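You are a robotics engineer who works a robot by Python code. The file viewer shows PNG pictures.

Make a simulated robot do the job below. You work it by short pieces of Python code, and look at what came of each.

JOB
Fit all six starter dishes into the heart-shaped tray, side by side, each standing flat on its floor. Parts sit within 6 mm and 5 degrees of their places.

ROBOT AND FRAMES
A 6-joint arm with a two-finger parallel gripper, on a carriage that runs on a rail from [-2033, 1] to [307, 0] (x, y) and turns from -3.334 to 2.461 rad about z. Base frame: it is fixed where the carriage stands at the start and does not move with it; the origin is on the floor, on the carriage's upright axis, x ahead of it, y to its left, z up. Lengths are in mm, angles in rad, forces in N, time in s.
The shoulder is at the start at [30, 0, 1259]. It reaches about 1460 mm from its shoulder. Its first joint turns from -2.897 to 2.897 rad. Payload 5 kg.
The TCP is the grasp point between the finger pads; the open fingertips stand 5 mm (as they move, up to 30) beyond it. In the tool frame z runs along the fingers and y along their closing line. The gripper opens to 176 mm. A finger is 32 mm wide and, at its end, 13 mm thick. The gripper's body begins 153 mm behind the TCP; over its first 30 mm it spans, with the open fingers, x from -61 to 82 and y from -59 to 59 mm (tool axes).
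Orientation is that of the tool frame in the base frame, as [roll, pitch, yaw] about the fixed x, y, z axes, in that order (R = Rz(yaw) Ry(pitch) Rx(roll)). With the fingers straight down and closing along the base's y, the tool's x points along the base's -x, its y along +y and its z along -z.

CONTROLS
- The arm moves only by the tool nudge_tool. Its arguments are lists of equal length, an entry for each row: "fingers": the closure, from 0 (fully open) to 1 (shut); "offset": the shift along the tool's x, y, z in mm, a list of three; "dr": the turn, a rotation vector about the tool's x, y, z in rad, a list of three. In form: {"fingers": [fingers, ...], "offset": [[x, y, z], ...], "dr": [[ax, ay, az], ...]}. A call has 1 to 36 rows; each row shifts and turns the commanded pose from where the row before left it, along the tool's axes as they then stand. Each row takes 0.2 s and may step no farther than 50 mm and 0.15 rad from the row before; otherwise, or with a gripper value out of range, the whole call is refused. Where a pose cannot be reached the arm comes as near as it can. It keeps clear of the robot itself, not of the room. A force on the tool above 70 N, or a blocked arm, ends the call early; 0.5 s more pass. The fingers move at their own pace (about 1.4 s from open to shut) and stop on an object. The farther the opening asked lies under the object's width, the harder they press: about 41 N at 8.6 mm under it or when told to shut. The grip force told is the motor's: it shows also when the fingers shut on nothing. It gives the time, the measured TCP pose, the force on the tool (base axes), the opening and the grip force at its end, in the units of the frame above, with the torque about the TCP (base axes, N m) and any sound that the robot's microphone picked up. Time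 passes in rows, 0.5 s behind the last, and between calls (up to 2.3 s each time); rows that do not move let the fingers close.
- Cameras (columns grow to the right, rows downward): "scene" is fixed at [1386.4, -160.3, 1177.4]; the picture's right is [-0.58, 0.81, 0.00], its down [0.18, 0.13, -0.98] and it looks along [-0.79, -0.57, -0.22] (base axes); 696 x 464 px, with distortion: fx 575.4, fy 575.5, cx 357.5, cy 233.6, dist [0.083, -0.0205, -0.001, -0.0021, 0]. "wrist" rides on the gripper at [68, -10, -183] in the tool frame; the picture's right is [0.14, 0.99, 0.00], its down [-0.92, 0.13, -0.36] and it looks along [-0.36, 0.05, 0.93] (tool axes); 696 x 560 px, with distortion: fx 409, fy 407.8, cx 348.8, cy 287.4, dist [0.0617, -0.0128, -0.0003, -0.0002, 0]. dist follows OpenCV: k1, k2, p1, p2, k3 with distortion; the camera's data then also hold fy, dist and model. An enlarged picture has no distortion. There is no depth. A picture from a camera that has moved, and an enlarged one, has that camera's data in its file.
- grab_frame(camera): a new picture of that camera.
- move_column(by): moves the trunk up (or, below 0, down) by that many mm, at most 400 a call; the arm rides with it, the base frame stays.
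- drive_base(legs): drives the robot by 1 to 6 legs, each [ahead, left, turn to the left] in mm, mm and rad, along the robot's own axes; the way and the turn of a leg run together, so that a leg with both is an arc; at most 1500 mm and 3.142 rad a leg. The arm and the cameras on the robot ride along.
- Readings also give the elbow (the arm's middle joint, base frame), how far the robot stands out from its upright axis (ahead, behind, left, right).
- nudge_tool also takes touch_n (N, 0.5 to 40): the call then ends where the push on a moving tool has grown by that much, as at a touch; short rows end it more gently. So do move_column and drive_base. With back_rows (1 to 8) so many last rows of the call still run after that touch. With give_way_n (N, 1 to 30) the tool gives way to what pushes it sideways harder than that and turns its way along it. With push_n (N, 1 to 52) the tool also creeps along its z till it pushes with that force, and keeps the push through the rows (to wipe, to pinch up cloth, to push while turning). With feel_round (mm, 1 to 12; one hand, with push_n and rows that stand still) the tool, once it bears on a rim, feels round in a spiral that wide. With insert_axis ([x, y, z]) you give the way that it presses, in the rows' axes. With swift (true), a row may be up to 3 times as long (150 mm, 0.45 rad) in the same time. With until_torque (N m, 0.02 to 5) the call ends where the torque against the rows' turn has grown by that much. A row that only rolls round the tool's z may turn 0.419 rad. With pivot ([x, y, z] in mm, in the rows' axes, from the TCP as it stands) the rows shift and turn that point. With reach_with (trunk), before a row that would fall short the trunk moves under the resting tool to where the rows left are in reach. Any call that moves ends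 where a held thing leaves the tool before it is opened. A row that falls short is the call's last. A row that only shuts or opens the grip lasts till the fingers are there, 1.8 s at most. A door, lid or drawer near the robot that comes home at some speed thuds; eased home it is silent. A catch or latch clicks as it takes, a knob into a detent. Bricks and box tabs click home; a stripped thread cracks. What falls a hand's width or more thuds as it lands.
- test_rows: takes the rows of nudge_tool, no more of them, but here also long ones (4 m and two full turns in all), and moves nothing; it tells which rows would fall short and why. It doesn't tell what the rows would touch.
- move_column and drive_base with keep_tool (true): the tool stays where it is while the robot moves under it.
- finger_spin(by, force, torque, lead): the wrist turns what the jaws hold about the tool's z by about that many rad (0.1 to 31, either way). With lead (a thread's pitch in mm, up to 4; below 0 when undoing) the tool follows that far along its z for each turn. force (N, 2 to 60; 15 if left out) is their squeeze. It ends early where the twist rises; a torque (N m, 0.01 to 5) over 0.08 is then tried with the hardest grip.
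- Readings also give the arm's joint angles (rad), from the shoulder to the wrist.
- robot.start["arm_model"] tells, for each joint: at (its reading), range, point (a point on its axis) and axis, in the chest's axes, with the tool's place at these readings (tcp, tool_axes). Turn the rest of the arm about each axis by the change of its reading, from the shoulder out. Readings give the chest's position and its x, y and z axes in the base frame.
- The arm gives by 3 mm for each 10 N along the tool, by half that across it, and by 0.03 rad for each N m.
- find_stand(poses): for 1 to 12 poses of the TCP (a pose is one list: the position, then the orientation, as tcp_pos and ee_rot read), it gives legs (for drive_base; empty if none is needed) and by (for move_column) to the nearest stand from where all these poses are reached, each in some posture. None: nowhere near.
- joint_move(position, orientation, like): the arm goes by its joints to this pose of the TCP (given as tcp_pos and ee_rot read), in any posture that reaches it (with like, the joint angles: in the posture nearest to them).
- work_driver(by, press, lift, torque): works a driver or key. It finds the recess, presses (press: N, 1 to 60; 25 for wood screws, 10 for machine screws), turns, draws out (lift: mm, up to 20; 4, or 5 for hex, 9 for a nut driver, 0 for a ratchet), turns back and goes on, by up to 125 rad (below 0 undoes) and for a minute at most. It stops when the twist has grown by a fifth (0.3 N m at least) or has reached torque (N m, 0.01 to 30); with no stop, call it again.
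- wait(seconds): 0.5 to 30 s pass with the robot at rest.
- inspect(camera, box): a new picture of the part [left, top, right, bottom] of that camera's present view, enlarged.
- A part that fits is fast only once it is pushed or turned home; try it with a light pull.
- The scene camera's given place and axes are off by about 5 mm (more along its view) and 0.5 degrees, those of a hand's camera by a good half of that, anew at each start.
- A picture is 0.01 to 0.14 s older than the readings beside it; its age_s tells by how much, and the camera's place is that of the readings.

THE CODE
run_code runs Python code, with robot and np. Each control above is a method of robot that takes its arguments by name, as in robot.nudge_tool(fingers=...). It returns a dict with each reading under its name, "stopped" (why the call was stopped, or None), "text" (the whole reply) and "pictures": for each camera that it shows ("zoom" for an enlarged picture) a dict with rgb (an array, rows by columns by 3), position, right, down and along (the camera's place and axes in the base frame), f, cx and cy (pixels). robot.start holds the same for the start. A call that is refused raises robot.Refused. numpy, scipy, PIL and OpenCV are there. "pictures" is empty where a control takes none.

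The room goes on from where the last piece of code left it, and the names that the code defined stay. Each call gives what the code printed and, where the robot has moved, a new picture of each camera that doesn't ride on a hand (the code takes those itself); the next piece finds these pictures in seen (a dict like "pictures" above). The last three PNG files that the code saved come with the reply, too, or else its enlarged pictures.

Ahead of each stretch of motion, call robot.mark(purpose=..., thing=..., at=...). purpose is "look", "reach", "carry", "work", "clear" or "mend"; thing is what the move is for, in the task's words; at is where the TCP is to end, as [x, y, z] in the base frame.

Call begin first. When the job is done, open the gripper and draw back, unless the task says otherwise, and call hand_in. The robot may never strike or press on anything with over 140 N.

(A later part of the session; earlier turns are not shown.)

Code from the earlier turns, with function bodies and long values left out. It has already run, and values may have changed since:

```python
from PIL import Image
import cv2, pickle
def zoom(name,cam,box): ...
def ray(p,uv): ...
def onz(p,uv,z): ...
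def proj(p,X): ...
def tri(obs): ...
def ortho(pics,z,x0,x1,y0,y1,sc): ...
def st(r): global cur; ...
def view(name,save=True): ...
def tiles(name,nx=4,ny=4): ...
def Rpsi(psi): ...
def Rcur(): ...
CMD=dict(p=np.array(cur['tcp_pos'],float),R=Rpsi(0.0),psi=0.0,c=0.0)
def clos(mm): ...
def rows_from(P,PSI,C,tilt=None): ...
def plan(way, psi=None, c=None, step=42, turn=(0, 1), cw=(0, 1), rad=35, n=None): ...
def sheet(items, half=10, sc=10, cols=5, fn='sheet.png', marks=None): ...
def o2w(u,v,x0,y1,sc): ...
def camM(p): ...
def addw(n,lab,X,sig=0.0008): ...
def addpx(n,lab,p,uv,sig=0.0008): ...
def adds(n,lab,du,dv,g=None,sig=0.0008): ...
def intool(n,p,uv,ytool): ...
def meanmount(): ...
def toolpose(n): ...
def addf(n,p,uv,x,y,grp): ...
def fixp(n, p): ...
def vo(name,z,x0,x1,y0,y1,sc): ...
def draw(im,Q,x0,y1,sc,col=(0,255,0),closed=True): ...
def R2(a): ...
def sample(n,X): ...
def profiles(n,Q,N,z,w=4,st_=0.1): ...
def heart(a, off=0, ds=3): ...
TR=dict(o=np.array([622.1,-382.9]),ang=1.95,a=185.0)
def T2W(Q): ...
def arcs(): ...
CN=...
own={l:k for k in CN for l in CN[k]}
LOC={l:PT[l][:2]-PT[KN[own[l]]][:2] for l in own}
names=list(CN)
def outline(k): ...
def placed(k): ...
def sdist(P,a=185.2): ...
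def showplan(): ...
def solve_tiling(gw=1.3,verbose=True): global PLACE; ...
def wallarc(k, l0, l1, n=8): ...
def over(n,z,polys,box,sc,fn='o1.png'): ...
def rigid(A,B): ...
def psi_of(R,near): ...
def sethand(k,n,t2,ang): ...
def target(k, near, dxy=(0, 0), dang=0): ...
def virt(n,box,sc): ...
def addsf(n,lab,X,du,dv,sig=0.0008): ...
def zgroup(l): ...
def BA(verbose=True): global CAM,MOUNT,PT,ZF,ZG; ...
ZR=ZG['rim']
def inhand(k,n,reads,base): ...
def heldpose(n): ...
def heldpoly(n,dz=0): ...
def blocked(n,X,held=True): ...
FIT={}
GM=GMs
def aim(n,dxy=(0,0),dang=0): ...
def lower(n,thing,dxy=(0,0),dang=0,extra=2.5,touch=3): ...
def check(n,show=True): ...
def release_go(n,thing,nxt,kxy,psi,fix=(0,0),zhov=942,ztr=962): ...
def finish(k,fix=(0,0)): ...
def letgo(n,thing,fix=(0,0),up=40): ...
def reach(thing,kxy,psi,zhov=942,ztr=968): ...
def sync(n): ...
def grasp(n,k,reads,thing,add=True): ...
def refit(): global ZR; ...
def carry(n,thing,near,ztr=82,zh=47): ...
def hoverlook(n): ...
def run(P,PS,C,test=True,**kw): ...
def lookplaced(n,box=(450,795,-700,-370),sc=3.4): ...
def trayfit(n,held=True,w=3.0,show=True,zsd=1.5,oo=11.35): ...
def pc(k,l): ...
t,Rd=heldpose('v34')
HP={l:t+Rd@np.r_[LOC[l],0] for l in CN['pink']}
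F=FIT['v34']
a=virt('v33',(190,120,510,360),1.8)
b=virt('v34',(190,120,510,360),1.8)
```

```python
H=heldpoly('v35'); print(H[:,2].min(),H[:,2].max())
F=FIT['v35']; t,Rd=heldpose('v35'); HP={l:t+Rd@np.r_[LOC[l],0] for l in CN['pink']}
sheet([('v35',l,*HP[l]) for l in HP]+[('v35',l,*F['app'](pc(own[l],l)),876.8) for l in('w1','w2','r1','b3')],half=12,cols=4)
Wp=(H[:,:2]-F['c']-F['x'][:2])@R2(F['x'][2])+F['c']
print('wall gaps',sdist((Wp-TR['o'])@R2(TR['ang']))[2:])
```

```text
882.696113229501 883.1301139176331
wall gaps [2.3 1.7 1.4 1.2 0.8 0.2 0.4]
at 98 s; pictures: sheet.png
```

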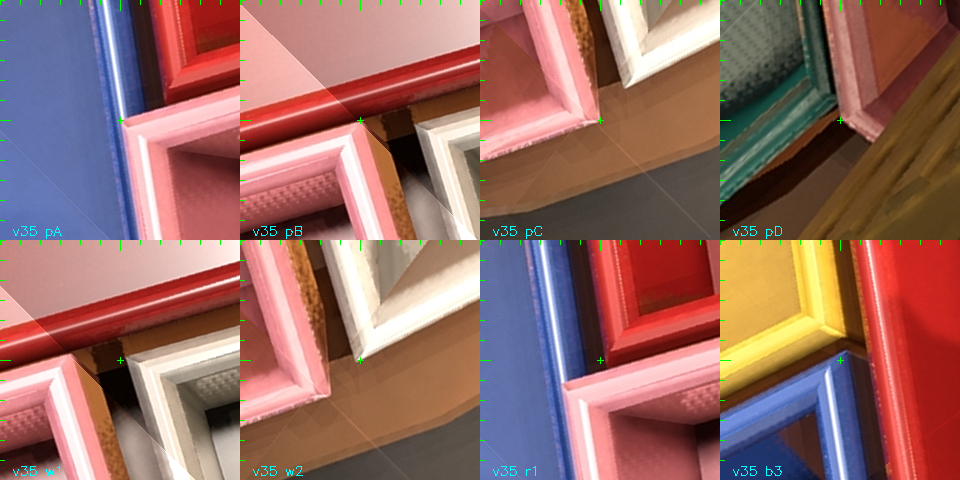

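```python
r=lower('v35','pink starter dish',dxy=(0.2,0.1),extra=3.5,touch=4)
view('v36'); tiles('v36'); check('v36',show=False)
zoom('s36','scene',[320,255,520,388])
```

```text
sync [ 1.4  0.2 -0.1] dpsi 0.25 tilt mrad [-3.2 -0.6]
correction [ 1.3 -0. ] dpsi -0.31
z 916.6271008773076 -> 910.3937765955047 9 rows
t 99.4 stopped stopped in row 7: the force on the tool changed by as much as was asked; the commanded pose now lies on the row's line, as far along as the tool got pos [668.8, -596.8, 910.9] rot [3.141, 0.003, 0.637] F [-0.1, 0.2, -3.1] T [-0.06, 0.01, -0.01] open 17.5 40.8 q [1.052, 0.803, 0.0, 2.025, -0.009, 0.312, 1.459]
v36 tray seen shifted 0.14 0.05 turned -0.15 dz -0.77 n 26 169 med in/out -0.04 0.00 mad 0.23
pink off its place by [-0.14 -0.1 ] deg -0.14 rim z 876.3 rise 15.7
s36 3.48 times; it has an f, cx and cy of its own (460, 696, 3) 2000.7 131.9 -74.3
at 99 s; pictures: scene, v36.png, s36.png
```

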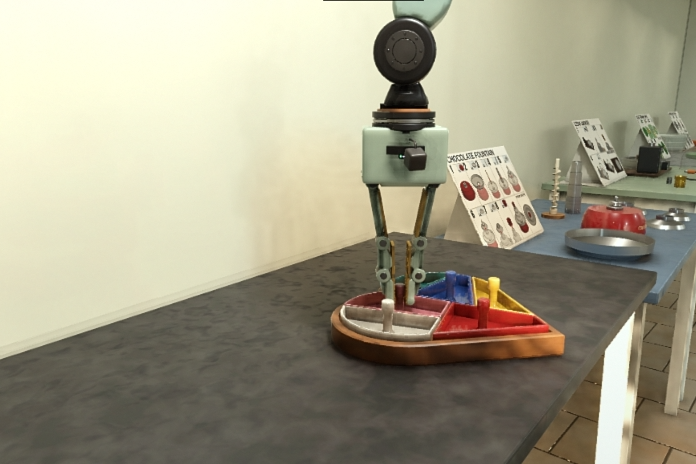

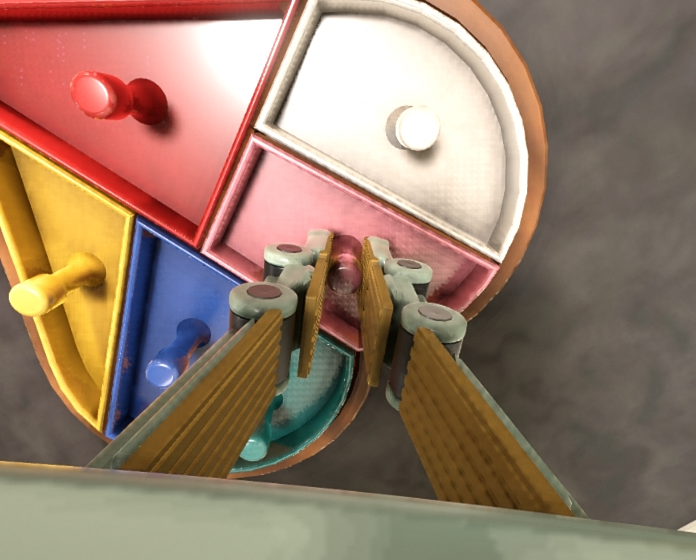

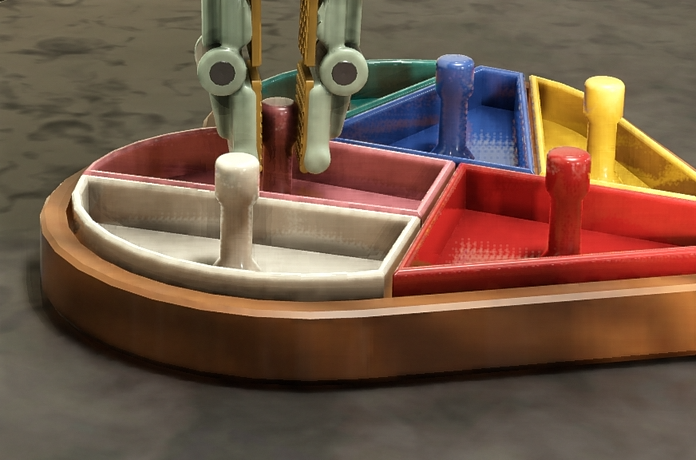

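```python
sync('v36'); p1=CMD['p'].copy(); ps0=CMD['psi']; CMD['R']=Rpsi(ps0)
robot.mark(purpose='clear',thing='pink starter dish',at=[p1[0],p1[1],p1[2]+185])
dz=[0,6,22,50,85,120,152,175,185]; C=[clos(44)]*4+[0.55,0.35,0.15,0,0]
r=run(np.array([p1+[0,0,d] for d in dz]),np.full(len(dz),ps0),np.array(C)); finish('pink')
view('v37'); tiles('v37')
GMs=GM.copy(); GM=np.zeros_like(GM); GM[455:]=1; trayfit('v37',False,show=False); GM=GMs
over('v37',876.6,[FIT['v37']['app'](placed(k)) for k in names],(450,800,-705,-360),3.2)
zoom('s37','scene',[320,240,580,390])
```

```text
sync [-0.6  0.1 -0. ] dpsi -0.27 tilt mrad [-1.5 -0.5]
t 102.3 stopped None pos [671.5, -597.9, 1094.8] rot [3.133, -0.001, 0.639] F [0.2, 0.3, 0.0] T [0.06, 0.06, 0.01] open 176.0 0.0 q [1.051, 0.553, 0.0, 1.979, 0.002, 0.6, 1.45]
9 rows; meas-cmd [ 3.3 -1.2 -1.1]
v37 tray seen shifted 0.68 0.91 turned -0.01 dz -1.86 n 174 439 med in/out 0.09 -0.12 mad 0.12
s37 2.70 times; it has an f, cx and cy of its own (460, 696, 3) 1552.4 101.0 11.4
at 102 s; pictures: scene, v37.png, o1.png, s37.png
```

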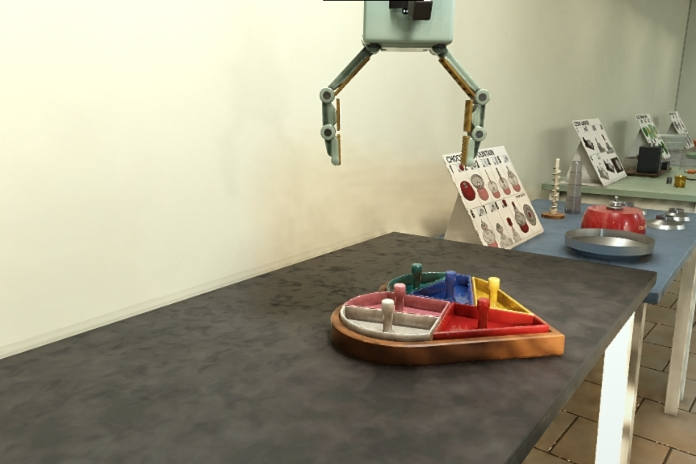

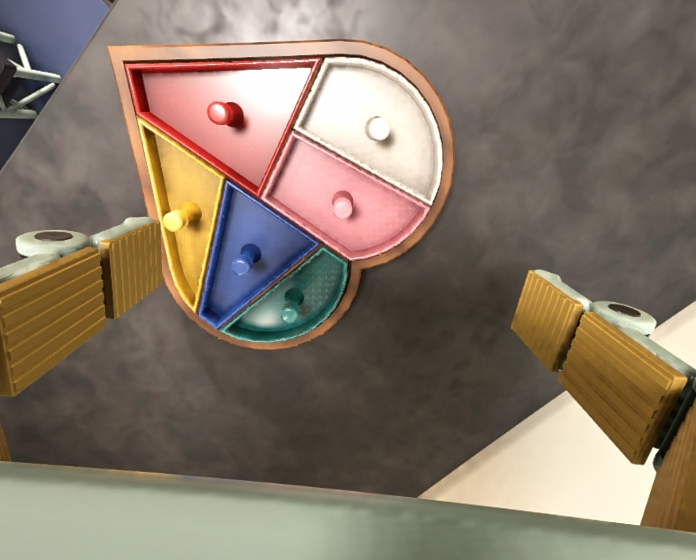

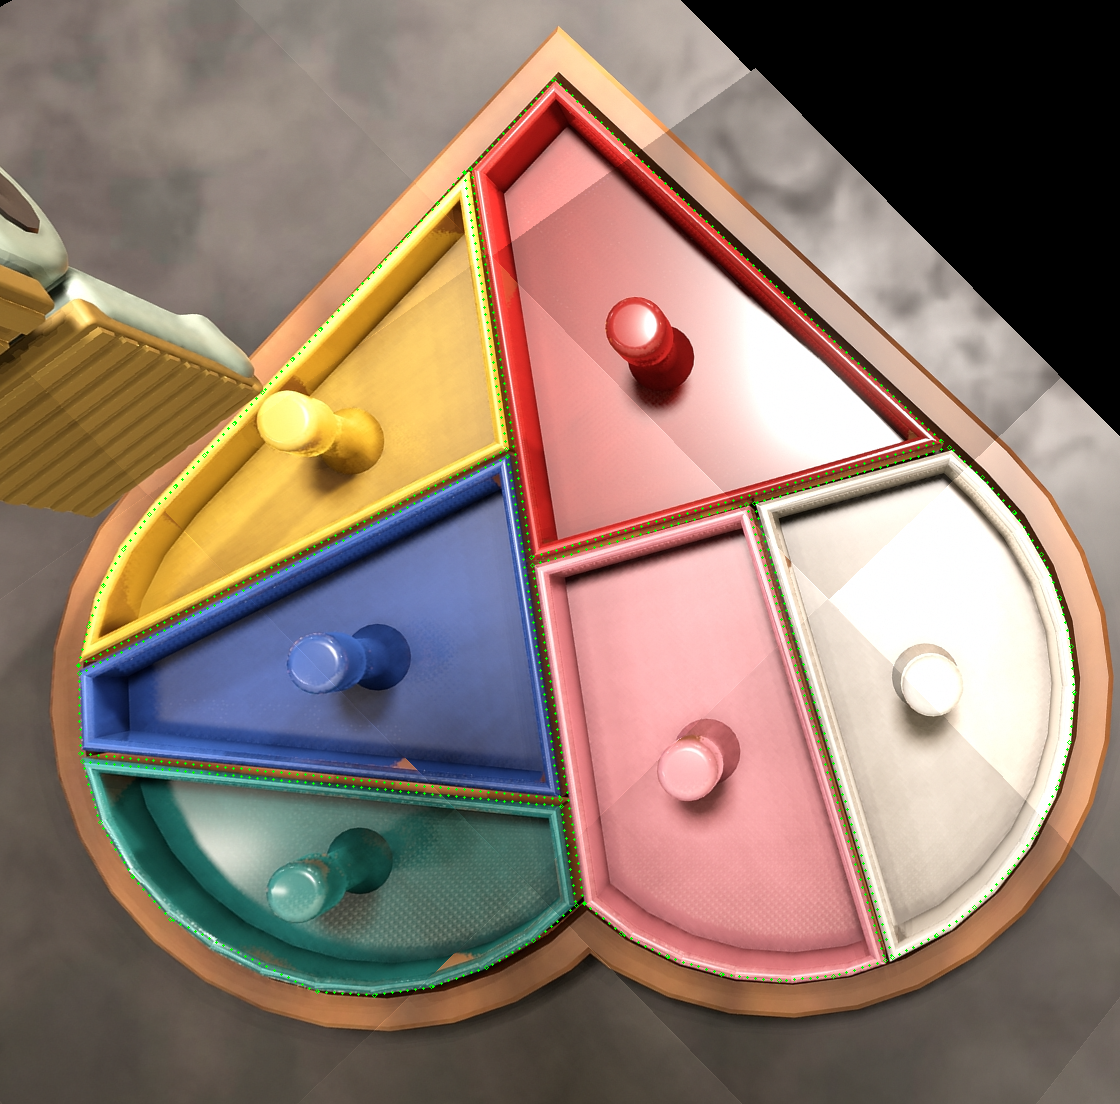

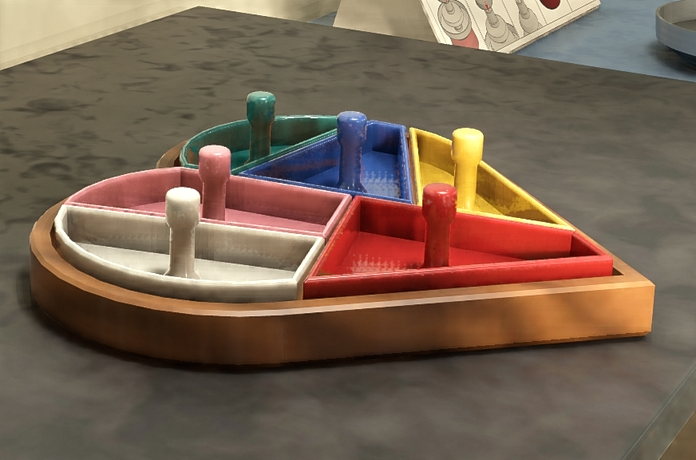

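```python
p=zoom('s38','scene',[335,250,565,350]); q=fixp('s0',p); im=cv2.resize(p['rgb'],None,fx=1.7,fy=1.7,interpolation=cv2.INTER_CUBIC)
for k in names:
    Q=placed(k); X=np.r_[np.c_[Q,np.full(len(Q),ZR+16)],[[*T2W(PLACE[k][:2]),ZG['knob']+16]]]
    for uv in proj(q,X): cv2.circle(im,tuple(np.round((uv+.5)*1.7-.5).astype(int)),2,(0,255,0),-1)
Image.fromarray(im[100:700]).save('o1.png')
```

```text
s38 3.05 times; it has an f, cx and cy of its own (460, 696, 3) 1754.0 68.4 28.1
at 102 s; pictures: s38.png, o1.png
```

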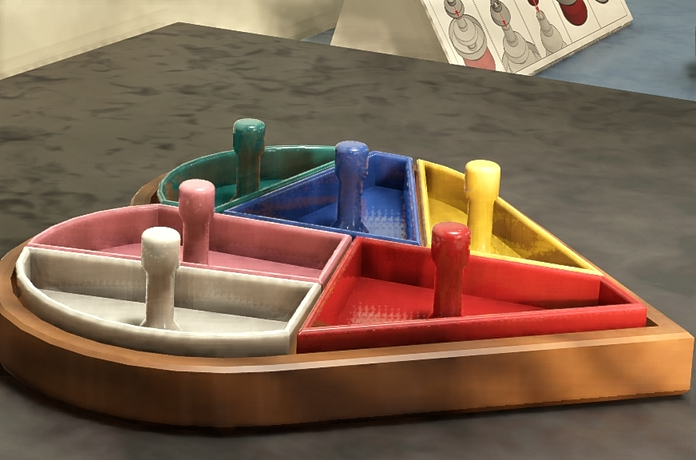

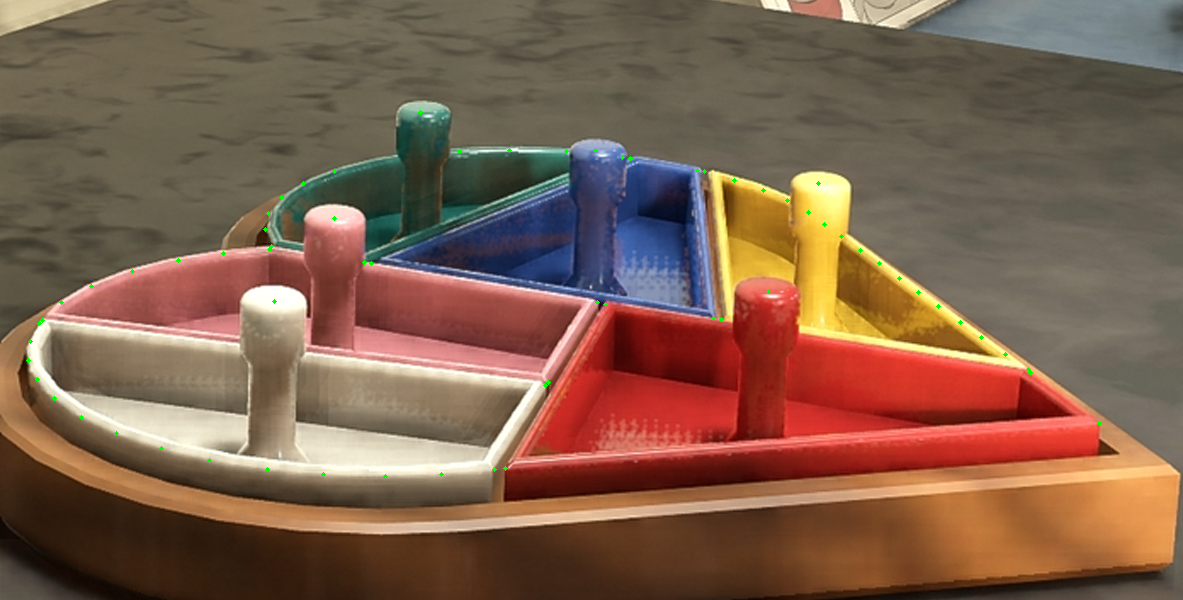

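Request:
hand_in()

```text
Handed in.
```

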